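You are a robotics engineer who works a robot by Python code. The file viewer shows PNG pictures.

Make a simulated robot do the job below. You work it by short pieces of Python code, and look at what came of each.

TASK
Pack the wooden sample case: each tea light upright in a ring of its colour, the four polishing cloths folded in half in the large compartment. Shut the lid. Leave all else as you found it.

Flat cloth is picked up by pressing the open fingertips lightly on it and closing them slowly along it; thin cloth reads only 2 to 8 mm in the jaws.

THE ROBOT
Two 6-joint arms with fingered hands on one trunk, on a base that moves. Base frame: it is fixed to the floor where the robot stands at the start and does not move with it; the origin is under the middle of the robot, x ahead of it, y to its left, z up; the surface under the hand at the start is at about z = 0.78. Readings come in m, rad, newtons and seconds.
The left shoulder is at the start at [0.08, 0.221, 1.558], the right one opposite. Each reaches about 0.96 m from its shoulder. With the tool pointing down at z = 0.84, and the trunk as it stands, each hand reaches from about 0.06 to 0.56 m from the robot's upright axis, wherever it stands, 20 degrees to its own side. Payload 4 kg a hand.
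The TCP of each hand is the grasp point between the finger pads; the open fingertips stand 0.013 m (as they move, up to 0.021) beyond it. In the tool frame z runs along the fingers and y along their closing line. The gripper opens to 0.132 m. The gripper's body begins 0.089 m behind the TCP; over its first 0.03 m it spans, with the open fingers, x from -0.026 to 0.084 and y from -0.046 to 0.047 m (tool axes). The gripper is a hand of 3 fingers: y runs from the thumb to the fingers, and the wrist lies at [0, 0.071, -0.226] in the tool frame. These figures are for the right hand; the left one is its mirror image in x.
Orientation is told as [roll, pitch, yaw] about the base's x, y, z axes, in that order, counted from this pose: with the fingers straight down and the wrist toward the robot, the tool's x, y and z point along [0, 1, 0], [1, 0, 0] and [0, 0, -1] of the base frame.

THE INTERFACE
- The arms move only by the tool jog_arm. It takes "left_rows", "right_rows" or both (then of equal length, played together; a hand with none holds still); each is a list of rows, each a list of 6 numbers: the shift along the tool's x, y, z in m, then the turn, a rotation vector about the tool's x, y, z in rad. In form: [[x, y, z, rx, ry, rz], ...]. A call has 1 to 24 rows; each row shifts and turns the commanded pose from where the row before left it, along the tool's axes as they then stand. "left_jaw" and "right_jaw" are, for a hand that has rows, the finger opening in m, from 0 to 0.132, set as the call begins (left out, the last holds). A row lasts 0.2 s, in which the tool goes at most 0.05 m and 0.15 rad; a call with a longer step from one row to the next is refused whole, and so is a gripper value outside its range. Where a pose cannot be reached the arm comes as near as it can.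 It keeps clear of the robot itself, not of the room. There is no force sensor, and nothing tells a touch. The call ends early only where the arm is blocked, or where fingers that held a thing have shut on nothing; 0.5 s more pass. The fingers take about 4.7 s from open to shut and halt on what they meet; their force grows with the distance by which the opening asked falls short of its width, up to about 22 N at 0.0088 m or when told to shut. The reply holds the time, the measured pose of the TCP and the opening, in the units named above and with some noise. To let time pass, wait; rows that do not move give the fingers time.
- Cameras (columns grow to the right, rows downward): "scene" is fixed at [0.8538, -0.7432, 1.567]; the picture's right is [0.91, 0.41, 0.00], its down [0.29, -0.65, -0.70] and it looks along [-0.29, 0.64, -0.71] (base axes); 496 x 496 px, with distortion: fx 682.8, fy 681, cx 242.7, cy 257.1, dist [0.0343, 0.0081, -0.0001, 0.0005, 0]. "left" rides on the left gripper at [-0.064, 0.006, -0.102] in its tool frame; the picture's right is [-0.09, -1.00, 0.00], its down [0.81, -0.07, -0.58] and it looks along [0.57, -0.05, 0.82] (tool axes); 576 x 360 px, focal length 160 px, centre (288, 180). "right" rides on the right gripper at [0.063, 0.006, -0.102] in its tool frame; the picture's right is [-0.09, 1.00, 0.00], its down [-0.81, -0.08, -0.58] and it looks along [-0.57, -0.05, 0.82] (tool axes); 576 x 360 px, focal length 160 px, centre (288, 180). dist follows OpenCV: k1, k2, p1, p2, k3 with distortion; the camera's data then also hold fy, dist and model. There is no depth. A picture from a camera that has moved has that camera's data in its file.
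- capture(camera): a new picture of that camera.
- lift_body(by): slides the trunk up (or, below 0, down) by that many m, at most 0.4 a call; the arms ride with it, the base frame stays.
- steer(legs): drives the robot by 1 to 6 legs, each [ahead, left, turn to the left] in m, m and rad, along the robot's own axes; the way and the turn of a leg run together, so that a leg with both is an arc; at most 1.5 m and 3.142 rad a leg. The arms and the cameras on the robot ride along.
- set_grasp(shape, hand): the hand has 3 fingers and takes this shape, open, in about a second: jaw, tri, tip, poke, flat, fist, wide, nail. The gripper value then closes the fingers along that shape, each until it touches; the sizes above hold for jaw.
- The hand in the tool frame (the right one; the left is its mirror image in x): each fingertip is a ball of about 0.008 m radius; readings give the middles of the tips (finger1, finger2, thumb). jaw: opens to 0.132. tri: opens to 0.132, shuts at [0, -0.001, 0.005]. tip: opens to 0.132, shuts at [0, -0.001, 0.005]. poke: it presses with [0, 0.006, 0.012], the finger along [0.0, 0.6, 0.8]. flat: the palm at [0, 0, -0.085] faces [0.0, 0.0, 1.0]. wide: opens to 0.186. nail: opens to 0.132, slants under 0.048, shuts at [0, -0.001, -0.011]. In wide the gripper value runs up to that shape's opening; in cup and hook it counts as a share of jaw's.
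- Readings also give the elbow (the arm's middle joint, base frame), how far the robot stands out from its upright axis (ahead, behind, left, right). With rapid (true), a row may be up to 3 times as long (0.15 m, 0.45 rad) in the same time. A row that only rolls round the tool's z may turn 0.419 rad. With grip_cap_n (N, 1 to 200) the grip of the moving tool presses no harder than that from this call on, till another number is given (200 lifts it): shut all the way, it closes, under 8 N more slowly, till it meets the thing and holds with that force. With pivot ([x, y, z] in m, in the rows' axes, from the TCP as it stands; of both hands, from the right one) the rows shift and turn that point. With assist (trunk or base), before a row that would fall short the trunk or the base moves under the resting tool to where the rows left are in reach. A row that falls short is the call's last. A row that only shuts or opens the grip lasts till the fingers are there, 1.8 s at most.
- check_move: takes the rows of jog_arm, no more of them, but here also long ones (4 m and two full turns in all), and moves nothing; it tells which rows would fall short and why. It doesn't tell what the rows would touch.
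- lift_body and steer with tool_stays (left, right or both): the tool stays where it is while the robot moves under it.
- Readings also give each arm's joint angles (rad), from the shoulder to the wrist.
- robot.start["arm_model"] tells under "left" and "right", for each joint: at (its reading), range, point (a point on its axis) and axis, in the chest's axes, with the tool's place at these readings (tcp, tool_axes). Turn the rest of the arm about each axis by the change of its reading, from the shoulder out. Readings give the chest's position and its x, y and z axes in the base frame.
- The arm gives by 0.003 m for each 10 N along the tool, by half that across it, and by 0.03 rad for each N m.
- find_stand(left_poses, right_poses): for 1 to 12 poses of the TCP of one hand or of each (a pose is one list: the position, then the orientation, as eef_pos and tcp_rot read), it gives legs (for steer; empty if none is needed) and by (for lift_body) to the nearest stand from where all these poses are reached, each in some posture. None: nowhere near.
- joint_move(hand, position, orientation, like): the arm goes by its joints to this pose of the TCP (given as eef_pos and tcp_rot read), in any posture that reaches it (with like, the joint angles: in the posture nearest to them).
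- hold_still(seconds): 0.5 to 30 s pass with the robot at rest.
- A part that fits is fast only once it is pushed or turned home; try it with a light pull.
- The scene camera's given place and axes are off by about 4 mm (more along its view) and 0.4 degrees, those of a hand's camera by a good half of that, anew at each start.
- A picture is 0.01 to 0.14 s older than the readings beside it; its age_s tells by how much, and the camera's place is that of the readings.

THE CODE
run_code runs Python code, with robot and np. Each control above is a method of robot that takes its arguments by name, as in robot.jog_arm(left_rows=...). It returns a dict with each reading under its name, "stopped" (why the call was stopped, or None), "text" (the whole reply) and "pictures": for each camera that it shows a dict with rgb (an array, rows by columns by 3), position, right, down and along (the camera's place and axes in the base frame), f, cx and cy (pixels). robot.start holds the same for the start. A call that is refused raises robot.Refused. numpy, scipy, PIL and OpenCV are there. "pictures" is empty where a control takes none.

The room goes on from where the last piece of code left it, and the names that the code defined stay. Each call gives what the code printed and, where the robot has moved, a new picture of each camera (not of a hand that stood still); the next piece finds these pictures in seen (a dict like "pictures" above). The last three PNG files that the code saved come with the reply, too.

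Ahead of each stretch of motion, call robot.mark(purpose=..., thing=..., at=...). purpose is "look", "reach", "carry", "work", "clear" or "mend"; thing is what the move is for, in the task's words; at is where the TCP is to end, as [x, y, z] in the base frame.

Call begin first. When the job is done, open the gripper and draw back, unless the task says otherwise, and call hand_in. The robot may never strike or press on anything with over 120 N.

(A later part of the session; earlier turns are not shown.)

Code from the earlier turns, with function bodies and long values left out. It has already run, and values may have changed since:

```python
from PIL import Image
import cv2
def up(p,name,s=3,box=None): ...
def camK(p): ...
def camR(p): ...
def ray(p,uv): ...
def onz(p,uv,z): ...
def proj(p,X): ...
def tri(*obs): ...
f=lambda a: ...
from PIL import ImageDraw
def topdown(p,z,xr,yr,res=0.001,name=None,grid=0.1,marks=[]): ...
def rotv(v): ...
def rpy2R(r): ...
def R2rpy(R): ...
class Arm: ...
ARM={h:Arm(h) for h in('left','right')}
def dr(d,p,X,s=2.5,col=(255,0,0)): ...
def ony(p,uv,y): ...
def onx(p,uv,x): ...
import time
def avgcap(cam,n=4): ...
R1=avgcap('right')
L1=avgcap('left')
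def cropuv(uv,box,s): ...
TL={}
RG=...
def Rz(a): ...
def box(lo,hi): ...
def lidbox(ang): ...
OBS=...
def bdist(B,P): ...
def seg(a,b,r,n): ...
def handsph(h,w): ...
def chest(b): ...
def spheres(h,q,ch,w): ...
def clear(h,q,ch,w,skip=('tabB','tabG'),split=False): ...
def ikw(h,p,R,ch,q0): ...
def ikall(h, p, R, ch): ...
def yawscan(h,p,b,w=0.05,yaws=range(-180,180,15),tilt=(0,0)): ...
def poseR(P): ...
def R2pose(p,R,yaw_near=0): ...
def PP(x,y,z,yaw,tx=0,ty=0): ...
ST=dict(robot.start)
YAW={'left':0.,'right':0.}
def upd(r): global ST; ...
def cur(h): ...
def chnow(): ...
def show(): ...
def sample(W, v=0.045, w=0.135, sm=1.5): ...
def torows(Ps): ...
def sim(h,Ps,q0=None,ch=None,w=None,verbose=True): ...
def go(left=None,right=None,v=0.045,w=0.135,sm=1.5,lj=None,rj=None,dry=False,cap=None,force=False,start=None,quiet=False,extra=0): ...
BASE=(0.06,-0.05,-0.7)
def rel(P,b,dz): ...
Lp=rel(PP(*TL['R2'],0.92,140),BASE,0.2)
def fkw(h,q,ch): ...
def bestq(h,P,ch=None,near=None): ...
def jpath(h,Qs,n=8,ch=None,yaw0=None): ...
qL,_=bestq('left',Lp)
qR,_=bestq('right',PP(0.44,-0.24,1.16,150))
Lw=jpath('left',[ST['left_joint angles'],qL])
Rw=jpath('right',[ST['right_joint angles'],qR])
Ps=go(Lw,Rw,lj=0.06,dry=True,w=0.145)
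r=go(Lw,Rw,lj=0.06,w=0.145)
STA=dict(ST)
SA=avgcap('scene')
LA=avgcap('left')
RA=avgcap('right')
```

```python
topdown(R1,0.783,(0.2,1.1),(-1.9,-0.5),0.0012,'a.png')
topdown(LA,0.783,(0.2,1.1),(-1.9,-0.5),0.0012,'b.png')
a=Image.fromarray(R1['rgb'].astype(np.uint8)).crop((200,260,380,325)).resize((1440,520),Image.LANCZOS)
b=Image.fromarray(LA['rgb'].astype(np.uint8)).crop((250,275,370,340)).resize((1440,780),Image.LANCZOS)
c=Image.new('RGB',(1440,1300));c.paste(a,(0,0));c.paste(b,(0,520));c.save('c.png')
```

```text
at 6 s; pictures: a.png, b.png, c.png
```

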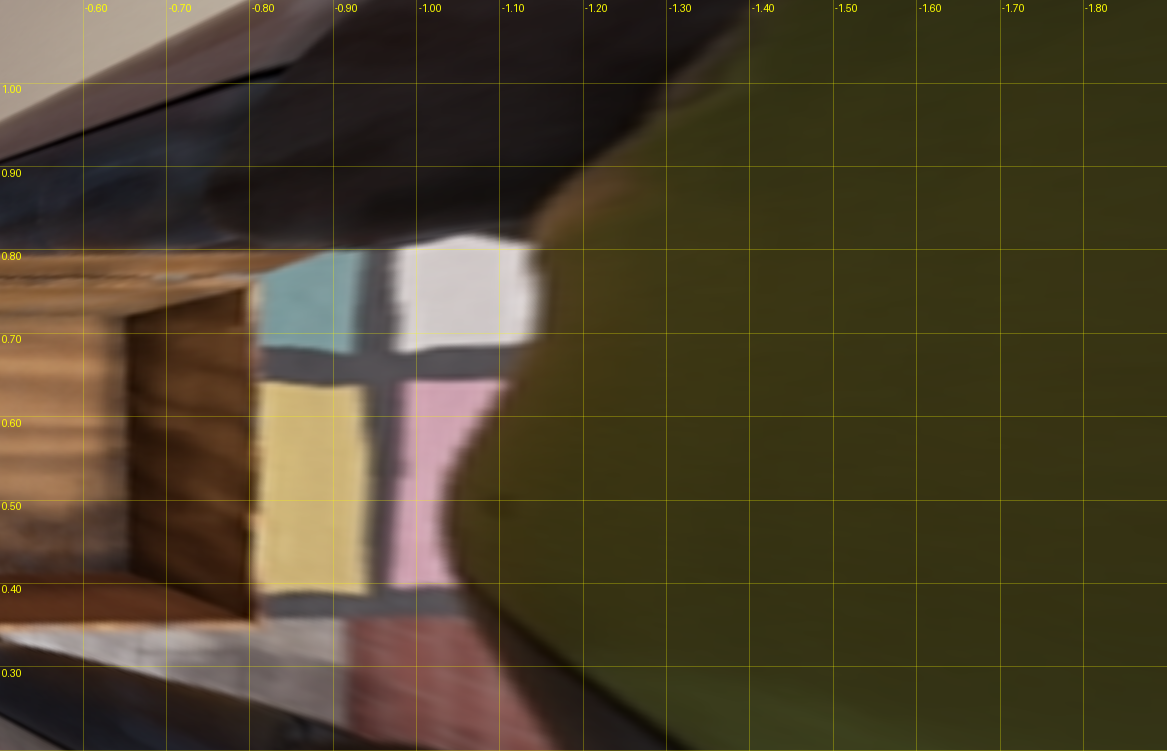

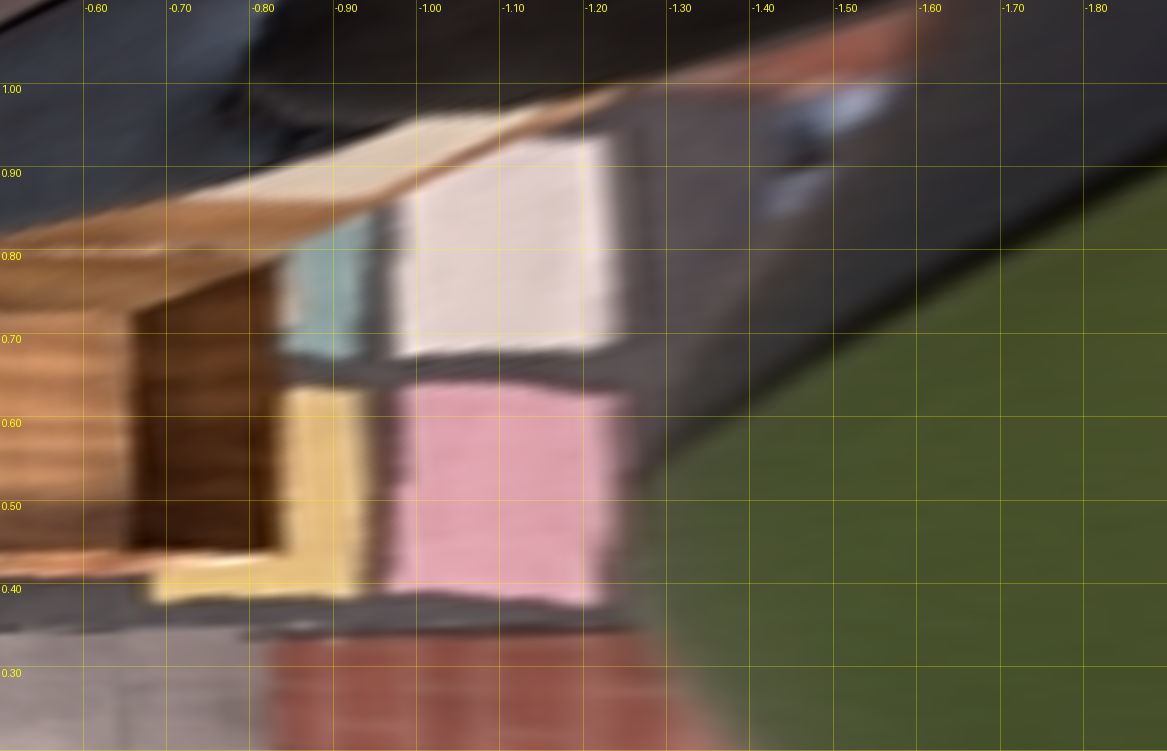

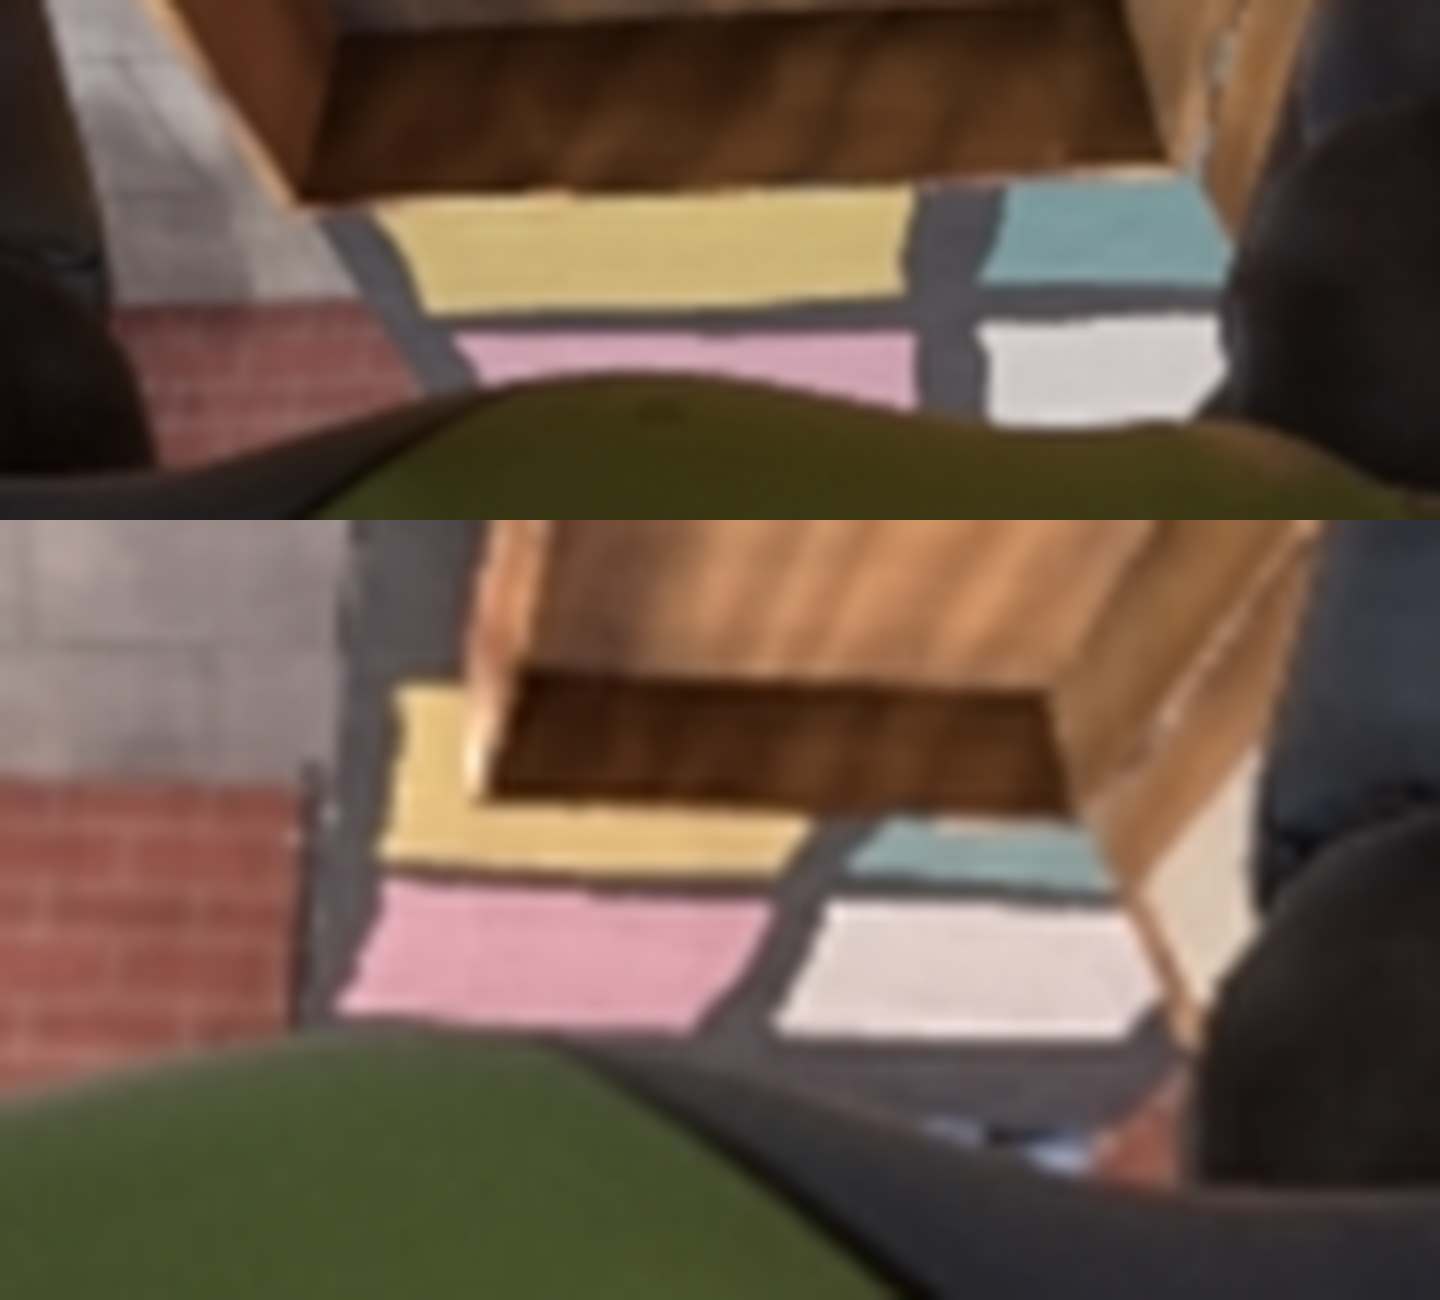

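```python
OBS['tabB']=box((0.35,-1.6,0.74),(1.0,0.113,0.78))
def leg_to(x,y,hd):
    bx,by,bh=ST['robot x, y, heading'];d=(Rz(-bh)@np.array([x-bx,y-by,0]))[:2];th=hd-bh
    V=np.eye(2) if abs(th)<1e-3 else np.array([[np.sin(th),-(1-np.cos(th))],[1-np.cos(th),np.sin(th)]])/th
    a=np.linalg.solve(V,d);return [float(a[0]),float(a[1]),float(th)]
lg=leg_to(*BASE);print(lg)
robot.mark(purpose="reach",thing="red tea light",at=[float(TL['R2'][0]),float(TL['R2'][1]),0.92])
upd(robot.steer(legs=[lg]));show()
if not ST['stopped']:
    PB={k:avgcap(k,2) for k in('left','right')};STB=dict(ST)
    upd(robot.lift_body(by=-0.2));show()
```

```text
[0.07396268220156114, -0.03146001395554765, -0.7]
t 8.7 stopped None base [0.056, -0.0532, -0.69] chest [0.0571, -0.0515, 1.5604]
  left [0.5576 0.0675 1.1193] [140.3  -0.    0.2] w 0.0593 q [ 0.88 -0.26  0.    2.41  0.52 -1.65  2.44]
  right [ 0.2403 -0.5161  1.1599] [110.3   0.2   0.2] w 0.1318 q [-0.06 -0.05  0.    2.36 -0.36 -1.68 -2.72]
t 11.5 stopped None base [0.056, -0.0533, -0.69] chest [0.0575, -0.053, 1.3603]
  left [0.5584 0.0665 0.9203] [140.2  -0.1   0.1] w 0.0593 q [ 0.88 -0.26  0.    2.41  0.52 -1.65  2.44]
  right [ 0.2407 -0.5175  0.9599] [110.3   0.2   0.2] w 0.1318 q [-0.06 -0.05  0.    2.36 -0.36 -1.69 -2.72]
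at 11 s; pictures: scene, right, left
```

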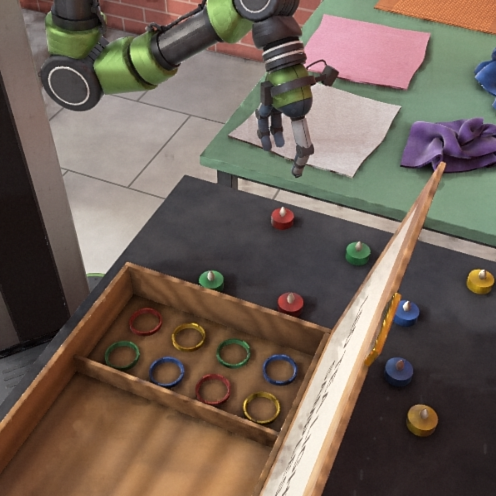

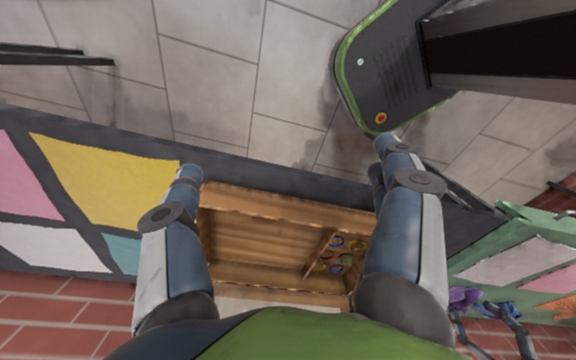

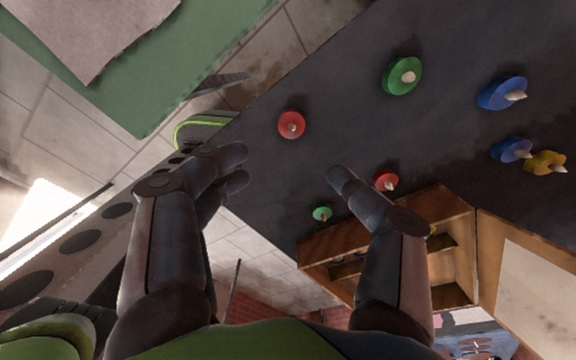

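```python
SC=avgcap('scene');LC=avgcap('left');RC=avgcap('right')
rs_=[robot.capture(camera='left') for i in range(6)]
print(rs_[0].keys());print([r['pictures']['left']['position'] for r in rs_][:3],[r.get('left_eef_pos') for r in rs_])
from scipy.ndimage import map_coordinates,gaussian_filter
from scipy.optimize import minimize,least_squares
def samp(img,uv): return np.stack([map_coordinates(img[...,c],[uv[:,1],uv[:,0]],order=1,mode='nearest') for c in range(3)],1)
AN=np.linspace(0,2*np.pi,72,endpoint=False);CS=np.c_[np.cos(AN),np.sin(AN)]
def circ(c,r,z): return np.c_[np.array(c[:2])+r*CS,np.full(len(CS),z)]
def overlay(p,items,name,box=None,s=6):
    box=box or (0,0,p['rgb'].shape[1],p['rgb'].shape[0])
    I=Image.fromarray(p['rgb'].clip(0,255).astype(np.uint8)).crop(box);I=I.resize((int(I.width*s),int(I.height*s)),Image.BICUBIC);d=ImageDraw.Draw(I)
    for X in items:
        uv=(proj(p,X)-np.array(box[:2])+0.5)*s-0.5
        if len(uv)>1: d.line([tuple(a) for a in uv]+([tuple(uv[0])] if len(uv)>20 else []),fill=(0,255,255))
        else: d.ellipse([uv[0,0]-3,uv[0,1]-3,uv[0,0]+3,uv[0,1]+3],outline=(255,255,0))
    if name:I.save(name)
    return I
it=[]
for k,v in TL.items(): it+=[circ(v,0.019,0.797),circ(v,0.019,0.78)]
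overlay(LC,it,'a.png',(250,30,576,240),4.5)
c=cur('left');Rt=poseR(c)
it=[np.array([c[:3]+Rt@np.array(t)]) for t in ST['left_fingertips']]
overlay(SC,it,'b.png',(235,40,345,190),8);
```

```text
dict_keys(['stopped', 'text', 'taken', 'pictures'])
[array([0.5943, 0.1188, 1.0222]), array([0.5943, 0.1188, 1.0222]), array([0.5943, 0.1188, 1.0222])] [None, None, None, None, None, None]
at 11 s; pictures: a.png, b.png
```

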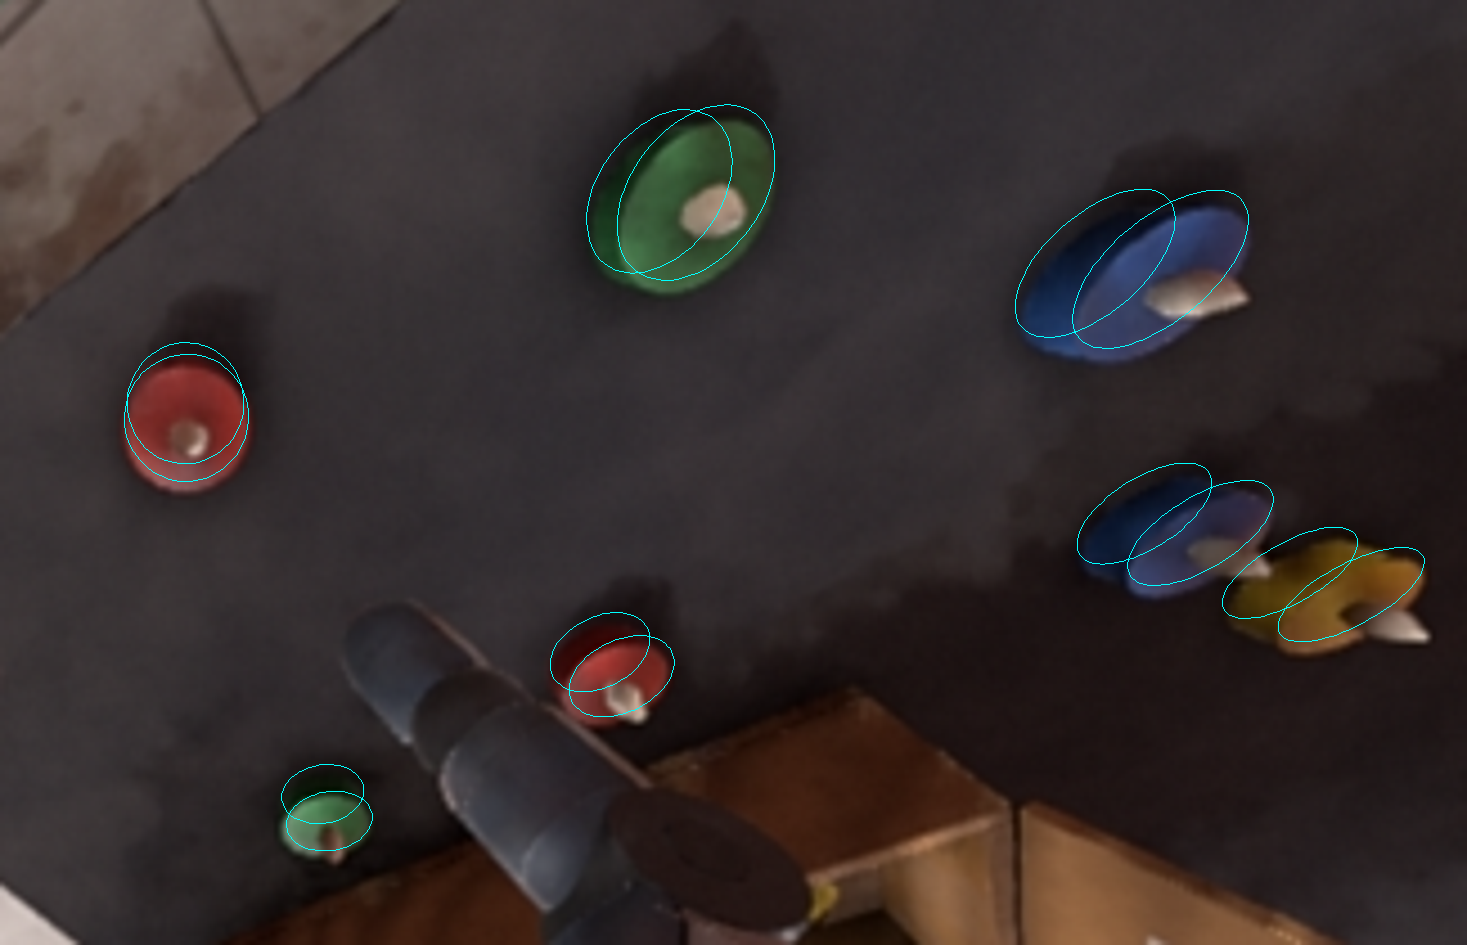

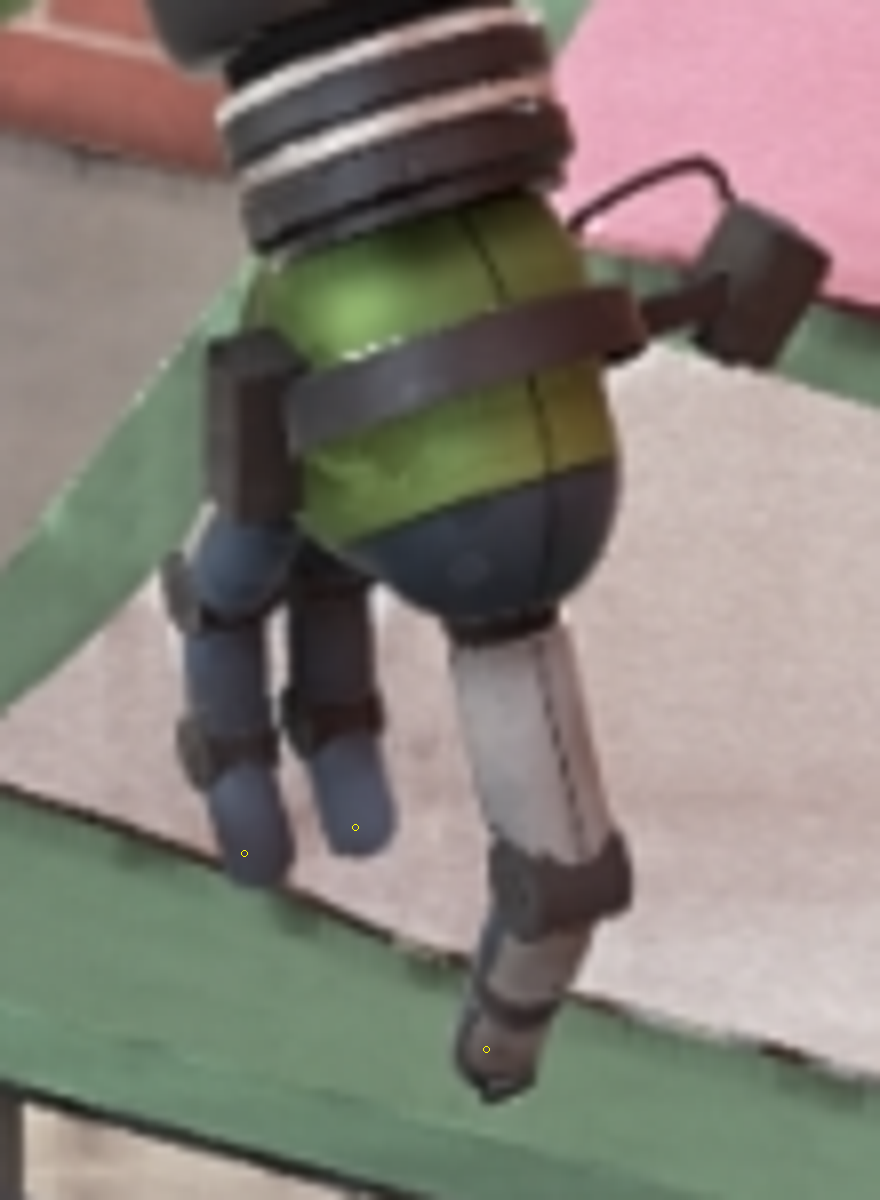

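```python
def toolcam(p,P):
    R=poseR(P);q=dict(p);q['position']=R.T@(p['position']-P[:3])
    for k in('right','down','along'):q[k]=R.T@p[k]
    return q
PLA=R2pose(STA['left_eef_pos'],rpy2R(STA['left_tcp_rot']));tc=toolcam(LA,PLA);print(tc['position'],camR(tc))
g=lambda a:(np.array(a,float)+0.5)/2.7-0.5
for x in(-0.021,-0.024):print('w.06 finger PIP',onx(tc,g((432,497)),x),'DIP',onx(tc,g((552,410)),x))
for x in(-0.010,-0.013):print('w.06 thumb knuckle',onx(tc,g((1098,598)),x),'2nd',onx(tc,g((955,508)),x+0.006))
print('tips',onx(tc,g((642,408)),-0.012),onx(tc,g((648,483)),0.012),onx(tc,g((914,471)),0))
P00=R2pose(robot.start['left_eef_pos'],rpy2R(robot.start['left_tcp_rot']));t0=toolcam(L1,P00);print(t0['position'])
for x in(-0.021,-0.024):print('open finger PIP',onx(t0,f((366,468)),x),'DIP',onx(t0,f((417,380)),x))
for x in(-0.010,-0.013):print('open thumb',onx(t0,f((1027,556)),x))
tS=toolcam(SC,cur('left'));tL=toolcam(LC,cur('left'))
print(tri((tS,cropuv((562,882),(235,40),8)),(tL,g((1078,612)))))
print(tri((tS,cropuv((178,590),(235,40),8)),(tL,g((432,497))))) 
for x in (0,): print('thumb knuckle scene',onx(tS,cropuv((560,880),(235,40),8),x),'tip',onx(tS,cropuv((495,1060),(235,40),8),x))
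```

```text
[-0.0632  0.0061 -0.1019] [[-0.0922 -0.9957 -0.0009]
 [ 0.8141 -0.0749 -0.5759]
 [ 0.5734 -0.0539  0.8175]]
w.06 finger PIP [-0.021   0.0532 -0.051 ] DIP [-0.021   0.0488 -0.0204]
w.06 finger PIP [-0.024   0.0498 -0.0546] DIP [-0.024   0.0457 -0.0262]
w.06 thumb knuckle [-0.01   -0.0543 -0.0522] 2nd [-0.004  -0.0418 -0.0208]
w.06 thumb knuckle [-0.013  -0.0509 -0.055 ] 2nd [-0.007  -0.0394 -0.0249]
tips [-0.012   0.0371  0.0023] [0.012  0.0375 0.0023] [ 0.     -0.0387  0.0011]
[-0.0639  0.0059 -0.1019]
open finger PIP [-0.021   0.0574 -0.0526] DIP [-0.021   0.0676 -0.0227]
open finger PIP [-0.024   0.0538 -0.056 ] DIP [-0.024   0.0633 -0.0283]
open thumb [-0.01   -0.057  -0.0518]
open thumb [-0.013  -0.0535 -0.0546]
(array([-0.0013, -0.0584, -0.0475]), [0.0002, 0.0002])
(array([ 0.0038,  0.082 , -0.0241]), [0.0033, 0.0033])
thumb knuckle scene [ 0.     -0.06   -0.0493] tip [ 0.     -0.042   0.0047]
at 11 s; pictures: none, as the robot has not moved
```

```python
SS=6
def roi(p,X,m=4):
    uv=proj(p,X);H,W=p['rgb'].shape[:2]
    a=np.maximum(np.floor(uv.min(0)-m),0).astype(int);b=np.minimum(np.ceil(uv.max(0)+m),[W,H]).astype(int);return(*a,*b)
def pix(p,X,bx): return np.round(((proj(p,X)-np.array(bx[:2])+0.5)*SS-0.5)*16).astype(np.int32)
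def blank(bx): return np.zeros(((bx[3]-bx[1])*SS,(bx[2]-bx[0])*SS),np.uint8)
def hullm(p,X,bx):
    m=blank(bx);cv2.fillConvexPoly(m,cv2.convexHull(pix(p,X,bx)),1,shift=4);return m.astype(np.float32)
def down(m,sg=0.6): return gaussian_filter(cv2.resize(m,(m.shape[1]//SS,m.shape[0]//SS),interpolation=cv2.INTER_AREA),sg)
TH=0.017;TR=0.019
def fit_light(p,c,zb=0.78,free=False,ax=None,mask=None):
    c=np.array(c[:2],float);bx=roi(p,np.r_[circ(c,TR+0.006,zb),circ(c,TR+0.006,zb+TH),[[*c,zb+0.037]]],2)
    if bx[2]-bx[0]<8 or bx[3]-bx[1]<8: return None
    Y=p['rgb'][bx[1]:bx[3],bx[0]:bx[2]].astype(float);V,U=np.mgrid[-1:1:Y.shape[0]*1j,-1:1:Y.shape[1]*1j]
    near=down(hullm(p,np.r_[circ(c,TR+0.007,zb),circ(c,TR+0.007,zb+TH)],bx))>0.5
    if mask is not None: near&=mask[bx[1]:bx[3],bx[0]:bx[2]]
    def cost(v):
        cc=c+v[:2]*1e-3;r=TR+(v[2]*1e-3 if free else 0);h=TH+(v[3]*1e-3 if free else 0)
        top=hullm(p,circ(cc,r,zb+h),bx);sil=hullm(p,np.r_[circ(cc,r,zb+h),circ(cc,r,zb)],bx)
        fl=hullm(p,np.r_[circ(cc,0.003,zb+h),circ(cc,0.0047,zb+h+0.007),[[*cc,zb+h+0.018]]],bx)
        t=down(top*(1-fl));s=down((sil-top)*(1-fl));fl=down(fl);b=1-t-s-fl
        A=np.stack([t,t*U,t*V,s,s*U,s*V,fl,fl*U,fl*V,b,b*U,b*V],-1)[near];y=Y[near]
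        return float(((A@np.linalg.lstsq(A,y,rcond=None)[0]-y)**2).mean())
    n=4 if free else 2
    g=[(cost(np.array([a,b,0,0.])),a,b) for a in(-4,-2,0,2,4) for b in(-4,-2,0,2,4)];_,a,b=min(g);x0=np.array([a,b,0,0.])[:n]
    o=minimize(cost,x0,method='Nelder-Mead',options=dict(initial_simplex=np.r_[[x0],x0+np.eye(n)],xatol=0.05,fatol=1e-3))
    return np.r_[c+o.x[:2]*1e-3,o.x[2:],o.fun**0.5]
RI,RO,RH,ZF=0.022,0.025,0.007,0.788
def ringmask(p,c,ri,ro,z0,z1,bx):
    m=blank(bx);P=[pix(p,circ(c,r,z)[::2],bx) for r in(ri,ro) for z in(z0,z1)];n=len(P[0])
    for i in range(n):
        cv2.fillConvexPoly(m,cv2.convexHull(np.array([a[j] for a in P for j in(i,(i+1)%n)])),1,shift=4)
    return m.astype(np.float32)
def fit_ring(p,c,zb=None,free=False,mask=None):
    zb=zb or ZF;c=np.array(c[:2],float);bx=roi(p,np.r_[circ(c,RO+0.008,zb),circ(c,RO+0.008,zb+RH)],1)
    Y=p['rgb'][bx[1]:bx[3],bx[0]:bx[2]].astype(float)+8;Y=100*Y/Y.sum(-1,keepdims=True);V,U=np.mgrid[-1:1:Y.shape[0]*1j,-1:1:Y.shape[1]*1j]
    near=down(hullm(p,np.r_[circ(c,RO+0.007,zb),circ(c,RO+0.007,zb+RH)],bx))>0.5
    if mask is not None: near&=mask[bx[1]:bx[3],bx[0]:bx[2]]
    def cost(v):
        cc=c+v[:2]*1e-3;d=v[2:]*1e-3 if free else np.zeros(3)
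        t=down(ringmask(p,cc,RI+d[0],RO+d[1],zb,zb+RH+d[2],bx),0.8);b=1-t
        A=np.stack([t,t*U,t*V,b,b*U,b*V],-1)[near];y=Y[near]
        return float(((A@np.linalg.lstsq(A,y,rcond=None)[0]-y)**2).mean())
    n=5 if free else 2
    g=[(cost(np.array([a,b,0,0.,0])),a,b) for a in(-4,-2,0,2,4) for b in(-4,-2,0,2,4)];_,a,b=min(g);x0=np.array([a,b,0,0.,0])[:n]
    o=minimize(cost,x0,method='Nelder-Mead',options=dict(initial_simplex=np.r_[[x0],x0+np.eye(n)],xatol=0.05,fatol=1e-4))
    return np.r_[c+o.x[:2]*1e-3,o.x[2:],o.fun**0.5]
t=time.time()
for k in('R2','G2','B2','Y2'): print(k,'scene',fit_light(SA,TL[k],free=True))
for k in('R2','G2','B1'): print(k,'left',fit_light(LC,TL[k],free=True))
for k in('g1','b1','r2'): print(k,fit_ring(SA,RG[k],free=True),fit_ring(R1,RG[k],free=True))
print(time.time()-t)
```

```text
R2 scene [ 0.5613  0.0676  0.1777 -2.3327 10.5772]
G2 scene [0.7035 0.0368 0.0309 0.7974 9.9786]
B2 scene [ 0.8235 -0.1601 -0.2259  0.2893  8.0737]
Y2 scene [ 0.8708 -0.2189 -0.061  -2.937   8.9043]
R2 left [0.5614 0.0617 0.211  0.0149 9.651 ]
G2 left [0.7042 0.0336 0.0221 0.1036 8.9894]
B1 left [ 0.8056 -0.0592  0.2408  0.8302  9.2639]
g1 [ 0.6056 -0.2257 -1.9216 -1.6411 -0.4433  1.1263] [ 0.601  -0.2282 -2.1476 -0.5263  0.0726  1.0651]
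b1 [ 0.6759 -0.2254 -1.7732 -1.5647  1.0693  1.4001] [ 0.6718 -0.2273 -2.6612 -0.7922  0.0475  1.1384]
r2 [ 0.6075 -0.2921 -0.8019 -2.6217  1.0751  1.5641] [ 0.6023 -0.2939 -2.4285 -0.6917  1.634   1.3666]
1.725844383239746
at 11 s; pictures: none, as the robot has not moved
```

```python
RI,RO=0.021,0.0235;TH=0.017
OBSV=[] # (view id, name, uv)
VIEWS={} # id: (cam, picture(raw), stand)
CAL={'scene':np.zeros(6),'left':np.zeros(6),'right':np.zeros(6)};ZT=0.78
def corr(p,cam,c=None,extra=None):
    c=CAL[cam] if c is None else c
    R=camR(p);q=dict(p);pos=p['position']+c[:3]@R;R2=(R.T@rotv(c[3:])).T
    if extra is not None: pos=pos+extra
    q['position']=pos;q['right'],q['down'],q['along']=R2;return q
def addview(vid,cam,p,lights=(),rings=(),stand=1,mask=None,pr=True):
    VIEWS[vid]=(cam,p,stand);q=corr(p,cam);out={}
    OBSV[:]=[o for o in OBSV if o[0]!=vid]
    for k in lights:
        r=fit_light(q,TL[k],ZT,mask=mask);OBSV.append((vid,k,proj(q,[*r[:2],ZT+TH*0.7])[0]));out[k]=((r[:2]-TL[k])*1000).round(1)
    for k in rings:
        r=fit_ring(q,RG[k],mask=mask);OBSV.append((vid,k,proj(q,[*r[:2],ZF+RH/2])[0]));out[k]=((r[:2]-RG[k])*1000).round(1)
    if pr:print(vid,out)
addview('S','scene',SA,['R2','G2','B2','Y2','Y1','R1','G1'],list(RG))
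addview('R1','right',R1,['G1','B2'],list(RG),0)
addview('RA','right',RA,['G1','R1','R2','G2','B1','Y1'],list(RG),0)
addview('LA','left',LA,['G1','R1'],[],0)
addview('LC','left',LC,['R2','G2','B1','G1'],[])
addview('LB','left',PB['left'],['R2','G2','B1','Y1'],[])
def BA(pr=True):
    global ZT,ZF
    vs=list(VIEWS);ln=list(TL);rn=list(RG);nl=len(ln)+len(rn)
    def unpack(x):
        c={k:x[6*i:6*i+6] for i,k in enumerate(CAL)};o=18
        zt,zf=x[o:o+2];o+=2;L=x[o:o+2*nl].reshape(-1,2);o+=2*nl;sd=x[o:o+3];o+=3
        return c,zt,zf,L,sd,x[o:].reshape(-1,6)
    L0=np.array([TL[k] for k in ln]+[RG[k] for k in rn])
    def res(x,det=False):
        c,zt,zf,L,sd,E=unpack(x);r=[];dd={}
        for i,v in enumerate(vs):
            cam,p,stand=VIEWS[v];ob=[o for o in OBSV if o[0]==v]
            if not ob: continue
            q=corr(p,cam,c[cam]+(np.r_[0,0,0,E[i,3:]] if cam!='scene' else 0),E[i,:3] if cam!='scene' else None)
            X=np.array([[*L[(ln+rn).index(o[1])],zt+TH*0.7 if o[1] in ln else zf+RH/2] for o in ob])
            if stand==0: X=X@Rz(sd[2]).T+np.r_[sd[:2],0]
            e=proj(q,X)-np.array([o[2] for o in ob]);r.append(e.ravel()/0.35);dd[v]=e
        if det: return dd
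        for k in c: r.append(c[k]/(np.r_[[0.004]*3,[0.007]*3] if k=='scene' else np.r_[[0.002]*3,[0.0035]*3]))
        r+=[[(zt-0.78)/0.003,(zf-zt-0.008)/0.003],(L-L0).ravel()/0.05,sd/[0.002,0.002,0.003],(E/np.r_[[0.0005]*3,[0.0012]*3]).ravel()]
        return np.concatenate(r)
    x0=np.r_[np.concatenate(list(CAL.values())),ZT,ZF,L0.ravel(),np.zeros(3),np.zeros(6*len(vs))]
    o=least_squares(res,x0,loss='soft_l1',f_scale=2,x_scale=1e-3,diff_step=None)
    c,ZT,ZF,L,sd,E=unpack(o.x);sg=np.sqrt(np.diag(np.linalg.inv(o.jac.T@o.jac)))
    for k in c:CAL[k]=c[k].copy()
    for i,k in enumerate(ln+rn):(TL if k in ln else RG)[k]=L[i].copy()
    if pr:
        for k in c:print(k,(c[k]*1000).round(1))
        print('sig left',(sg[6:12]*1000).round(1),'zt',round(ZT,4),'zf',round(ZF,4),(sg[18:22]*1000).round(1),'stand0',sd)
        print({k:round(float(np.sqrt((e**2).mean())),2) for k,e in res(o.x,True).items()})
        print(TL);print(RG)
BA()
it=[]
for k,v in TL.items(): it+=[circ(v,0.019,ZT+TH)]
overlay(corr(PB['left'],'left'),it,'a.png',(200,0,576,240),4);
```

```text
S {'R2': array([-0.7,  0.3]), 'G2': array([-0.5,  0.5]), 'B2': array([ 0., -0.]), 'Y2': array([ 0.4, -0.3]), 'Y1': array([0.6, 0.5]), 'R1': array([-1.1,  0.4]), 'G1': array([-0.4,  0.4]), 'r1': array([3.4, 0.2]), 'y1': array([4.7, 0.9]), 'g1': array([1.5, 0.2]), 'b1': array([1.6, 0.4]), 'g2': array([ 2.2, -0.6]), 'b2': array([2.1, 0.6]), 'r2': array([3. , 0.5]), 'y2': array([2.9, 0.4])}
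R1 {'G1': array([-6.1,  0.6]), 'B2': array([-3.8,  0.1]), 'r1': array([-2.6, -2.3]), 'y1': array([-1.5, -1.5]), 'g1': array([-3. , -2.3]), 'b1': array([-2.2, -2. ]), 'g2': array([-4.2, -3.6]), 'b2': array([-3.5, -2.8]), 'r2': array([-2.2, -1.5]), 'y2': array([-1.9, -0.1])}
RA {'G1': array([-0. , -7.9]), 'R1': array([ 5.3, -3.5]), 'R2': array([ -0.8, -11.2]), 'G2': array([ -0.2, -11.2]), 'B1': array([  0.3, -11.6]), 'Y1': array([-4.3, -2. ]), 'r1': array([ 4. , -9.4]), 'y1': array([ 4. , -5.1]), 'g1': array([ 1.8, -9.6]), 'b1': array([  4.4, -10. ]), 'g2': array([  3.8, -10. ]), 'b2': array([  3.2, -10.4]), 'r2': array([ 3.5, -9.2]), 'y2': array([ 2.7, -9.7])}
LA {'G1': array([-3.6,  0.5]), 'R1': array([-3.9,  0.1])}
LC {'R2': array([-1.7, -3.2]), 'G2': array([ 0.3, -3.5]), 'B1': array([ 1. , -6.1]), 'G1': array([-2.8, -2.2])}
LB {'R2': array([-1.9, -1.8]), 'G2': array([-0.4, -2.4]), 'B1': array([ 0.2, -4.4]), 'Y1': array([ 2.4, -3.4])}
scene [-3.2 -2.6 -2.9 -3.3  0.3  1.4]
left [ 0.1 -0.1  1.3 -3.9  1.4 -2. ]
right [ 2.7  1.1  1.3 -3.7  2.3  2.5]
sig left [1.5 1.6 1.6 2.1 2.3 2.6] zt 0.7812 zf 0.7904 [1.7 1.7 1.5 1.6] stand0 [ 0.0002 -0.0006  0.0007]
{'S': 0.17, 'R1': 0.2, 'RA': 0.59, 'LA': 0.08, 'LC': 0.1, 'LB': 0.16}
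{'G2': array([0.7022, 0.0334]), 'Y1': array([0.8918, 0.0522]), 'B1': array([ 0.8038, -0.0588]), 'B2': array([ 0.8219, -0.163 ]), 'Y2': array([ 0.8691, -0.2244]), 'R2': array([0.5607, 0.0609]), 'G1': array([ 0.5158, -0.1192]), 'R1': array([ 0.6443, -0.1125])}
{'r1': array([ 0.465 , -0.2309]), 'y1': array([ 0.5357, -0.2292]), 'g1': array([ 0.6039, -0.2301]), 'b1': array([ 0.6741, -0.2296]), 'g2': array([ 0.4647, -0.2974]), 'b2': array([ 0.5344, -0.2968]), 'r2': array([ 0.6055, -0.2957]), 'y2': array([ 0.6758, -0.2952])}
at 11 s; pictures: a.png
```

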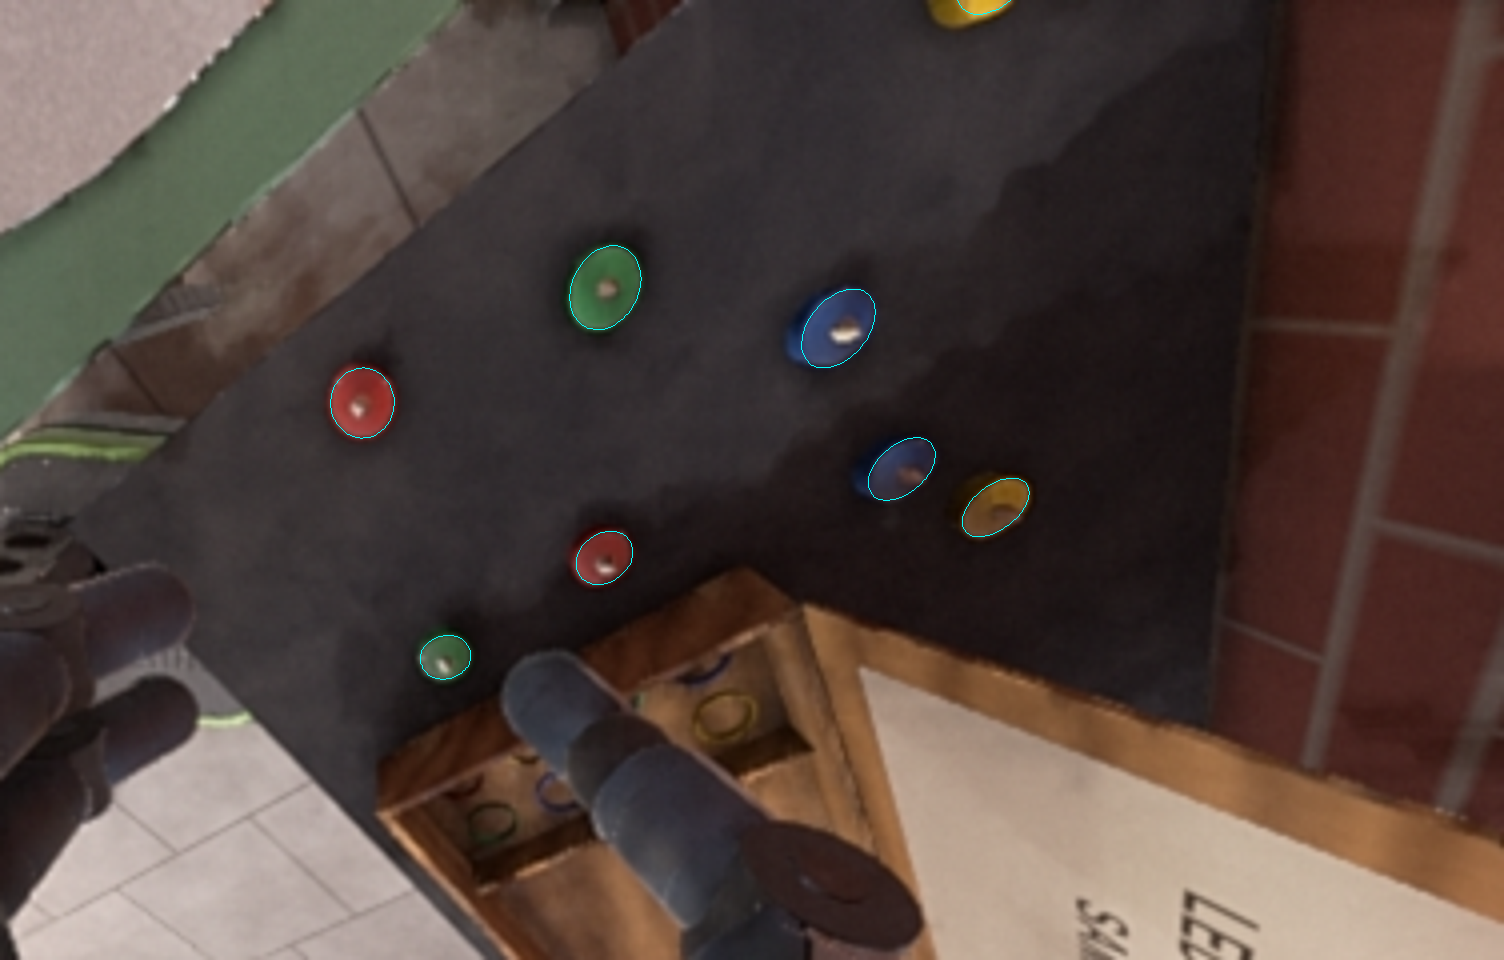

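```python
Sc=corr(SA,'scene');Rc=corr(R1,'right');RAc=corr(RA,'right');LBc=corr(PB['left'],'left')
print('outer near-left',*tri((Sc,cropuv((220,431),(90,190),6)),(Rc,f((300,279))),(LBc,cropuv((375,815),(200,0),4))))
print('inner near-left',*tri((Sc,cropuv((230,465),(90,190),6)),(Rc,f((325,296)))))
print('floor near-left',*tri((Sc,cropuv((259,626),(90,190),6)),(Rc,f((420,286)))),onz(Sc,cropuv((259,626),(90,190),6),ZF))
print('far-left',*tri((Sc,f((829,826))),(Rc,f((1008,198))),(LBc,cropuv((803,605),(200,0),4))))
print('divider',*tri((Sc,f((190,892))),(Rc,f((500,494)))),*tri((Sc,f((695,1085))),(Rc,f((897,461)))))
print('lid corner',*tri((Sc,f((1103,405))),(RAc,g((362,810)))))
cc=np.mean([RG[k] for k in RG],0);print(cc,[ (k,((RG[k]-cc)*1000).round(1)) for k in RG])
def rect(x0,x1,y0,y1,z,a=0,c=(0.57,-0.263)):
    P=np.array([[x0,y0,z],[x1,y0,z],[x1,y1,z],[x0,y1,z],[x0,y0,z]]);P=np.vstack([np.linspace(P[i],P[i+1],4) for i in range(4)])
    return (P-[*c,0])@Rz(a).T+[*c,0]
it=[rect(0.414,0.726,-0.652,-0.182,0.851,0.007),rect(0.422,0.718,-0.644,-0.190,0.851,0.007),rect(0.422,0.718,-0.336,-0.190,ZF,0.007),rect(0.422,0.718,-0.342,-0.336,0.822,0.007)]
overlay(Sc,it,'a.png',(40,250,350,470),4.5);overlay(Rc,it,'b.png',(110,65,420,295),4.5);overlay(RAc,it,'c.png',(150,0,330,190),6);
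```

```text
outer near-left [ 0.4102 -0.1825  0.8506] [0.0009, 0.0016, 0.0014]
inner near-left [ 0.4192 -0.1912  0.8515] [0.0002, 0.0002]
floor near-left [ 0.4269 -0.1989  0.8016] [0.0023, 0.0023] [ 0.4181 -0.1897  0.7904]
far-left [ 0.727  -0.1805  0.8525] [0.001, 0.0015, 0.0021]
divider [ 0.426  -0.3413  0.8233] [0.0018, 0.0018] [ 0.715  -0.3365  0.8236] [0.0014, 0.0014]
lid corner [ 0.808  -0.1754  1.1552] [0.0002, 0.0002]
[ 0.5699 -0.2631] [('r1', array([-104.8,   32.2])), ('y1', array([-34.2,  33.9])), ('g1', array([34., 33.])), ('b1', array([104.2,  33.5])), ('g2', array([-105.2,  -34.3])), ('b2', array([-35.5, -33.7])), ('r2', array([ 35.6, -32.6])), ('y2', array([105.9, -32.1]))]
at 11 s; pictures: a.png, b.png, c.png
```

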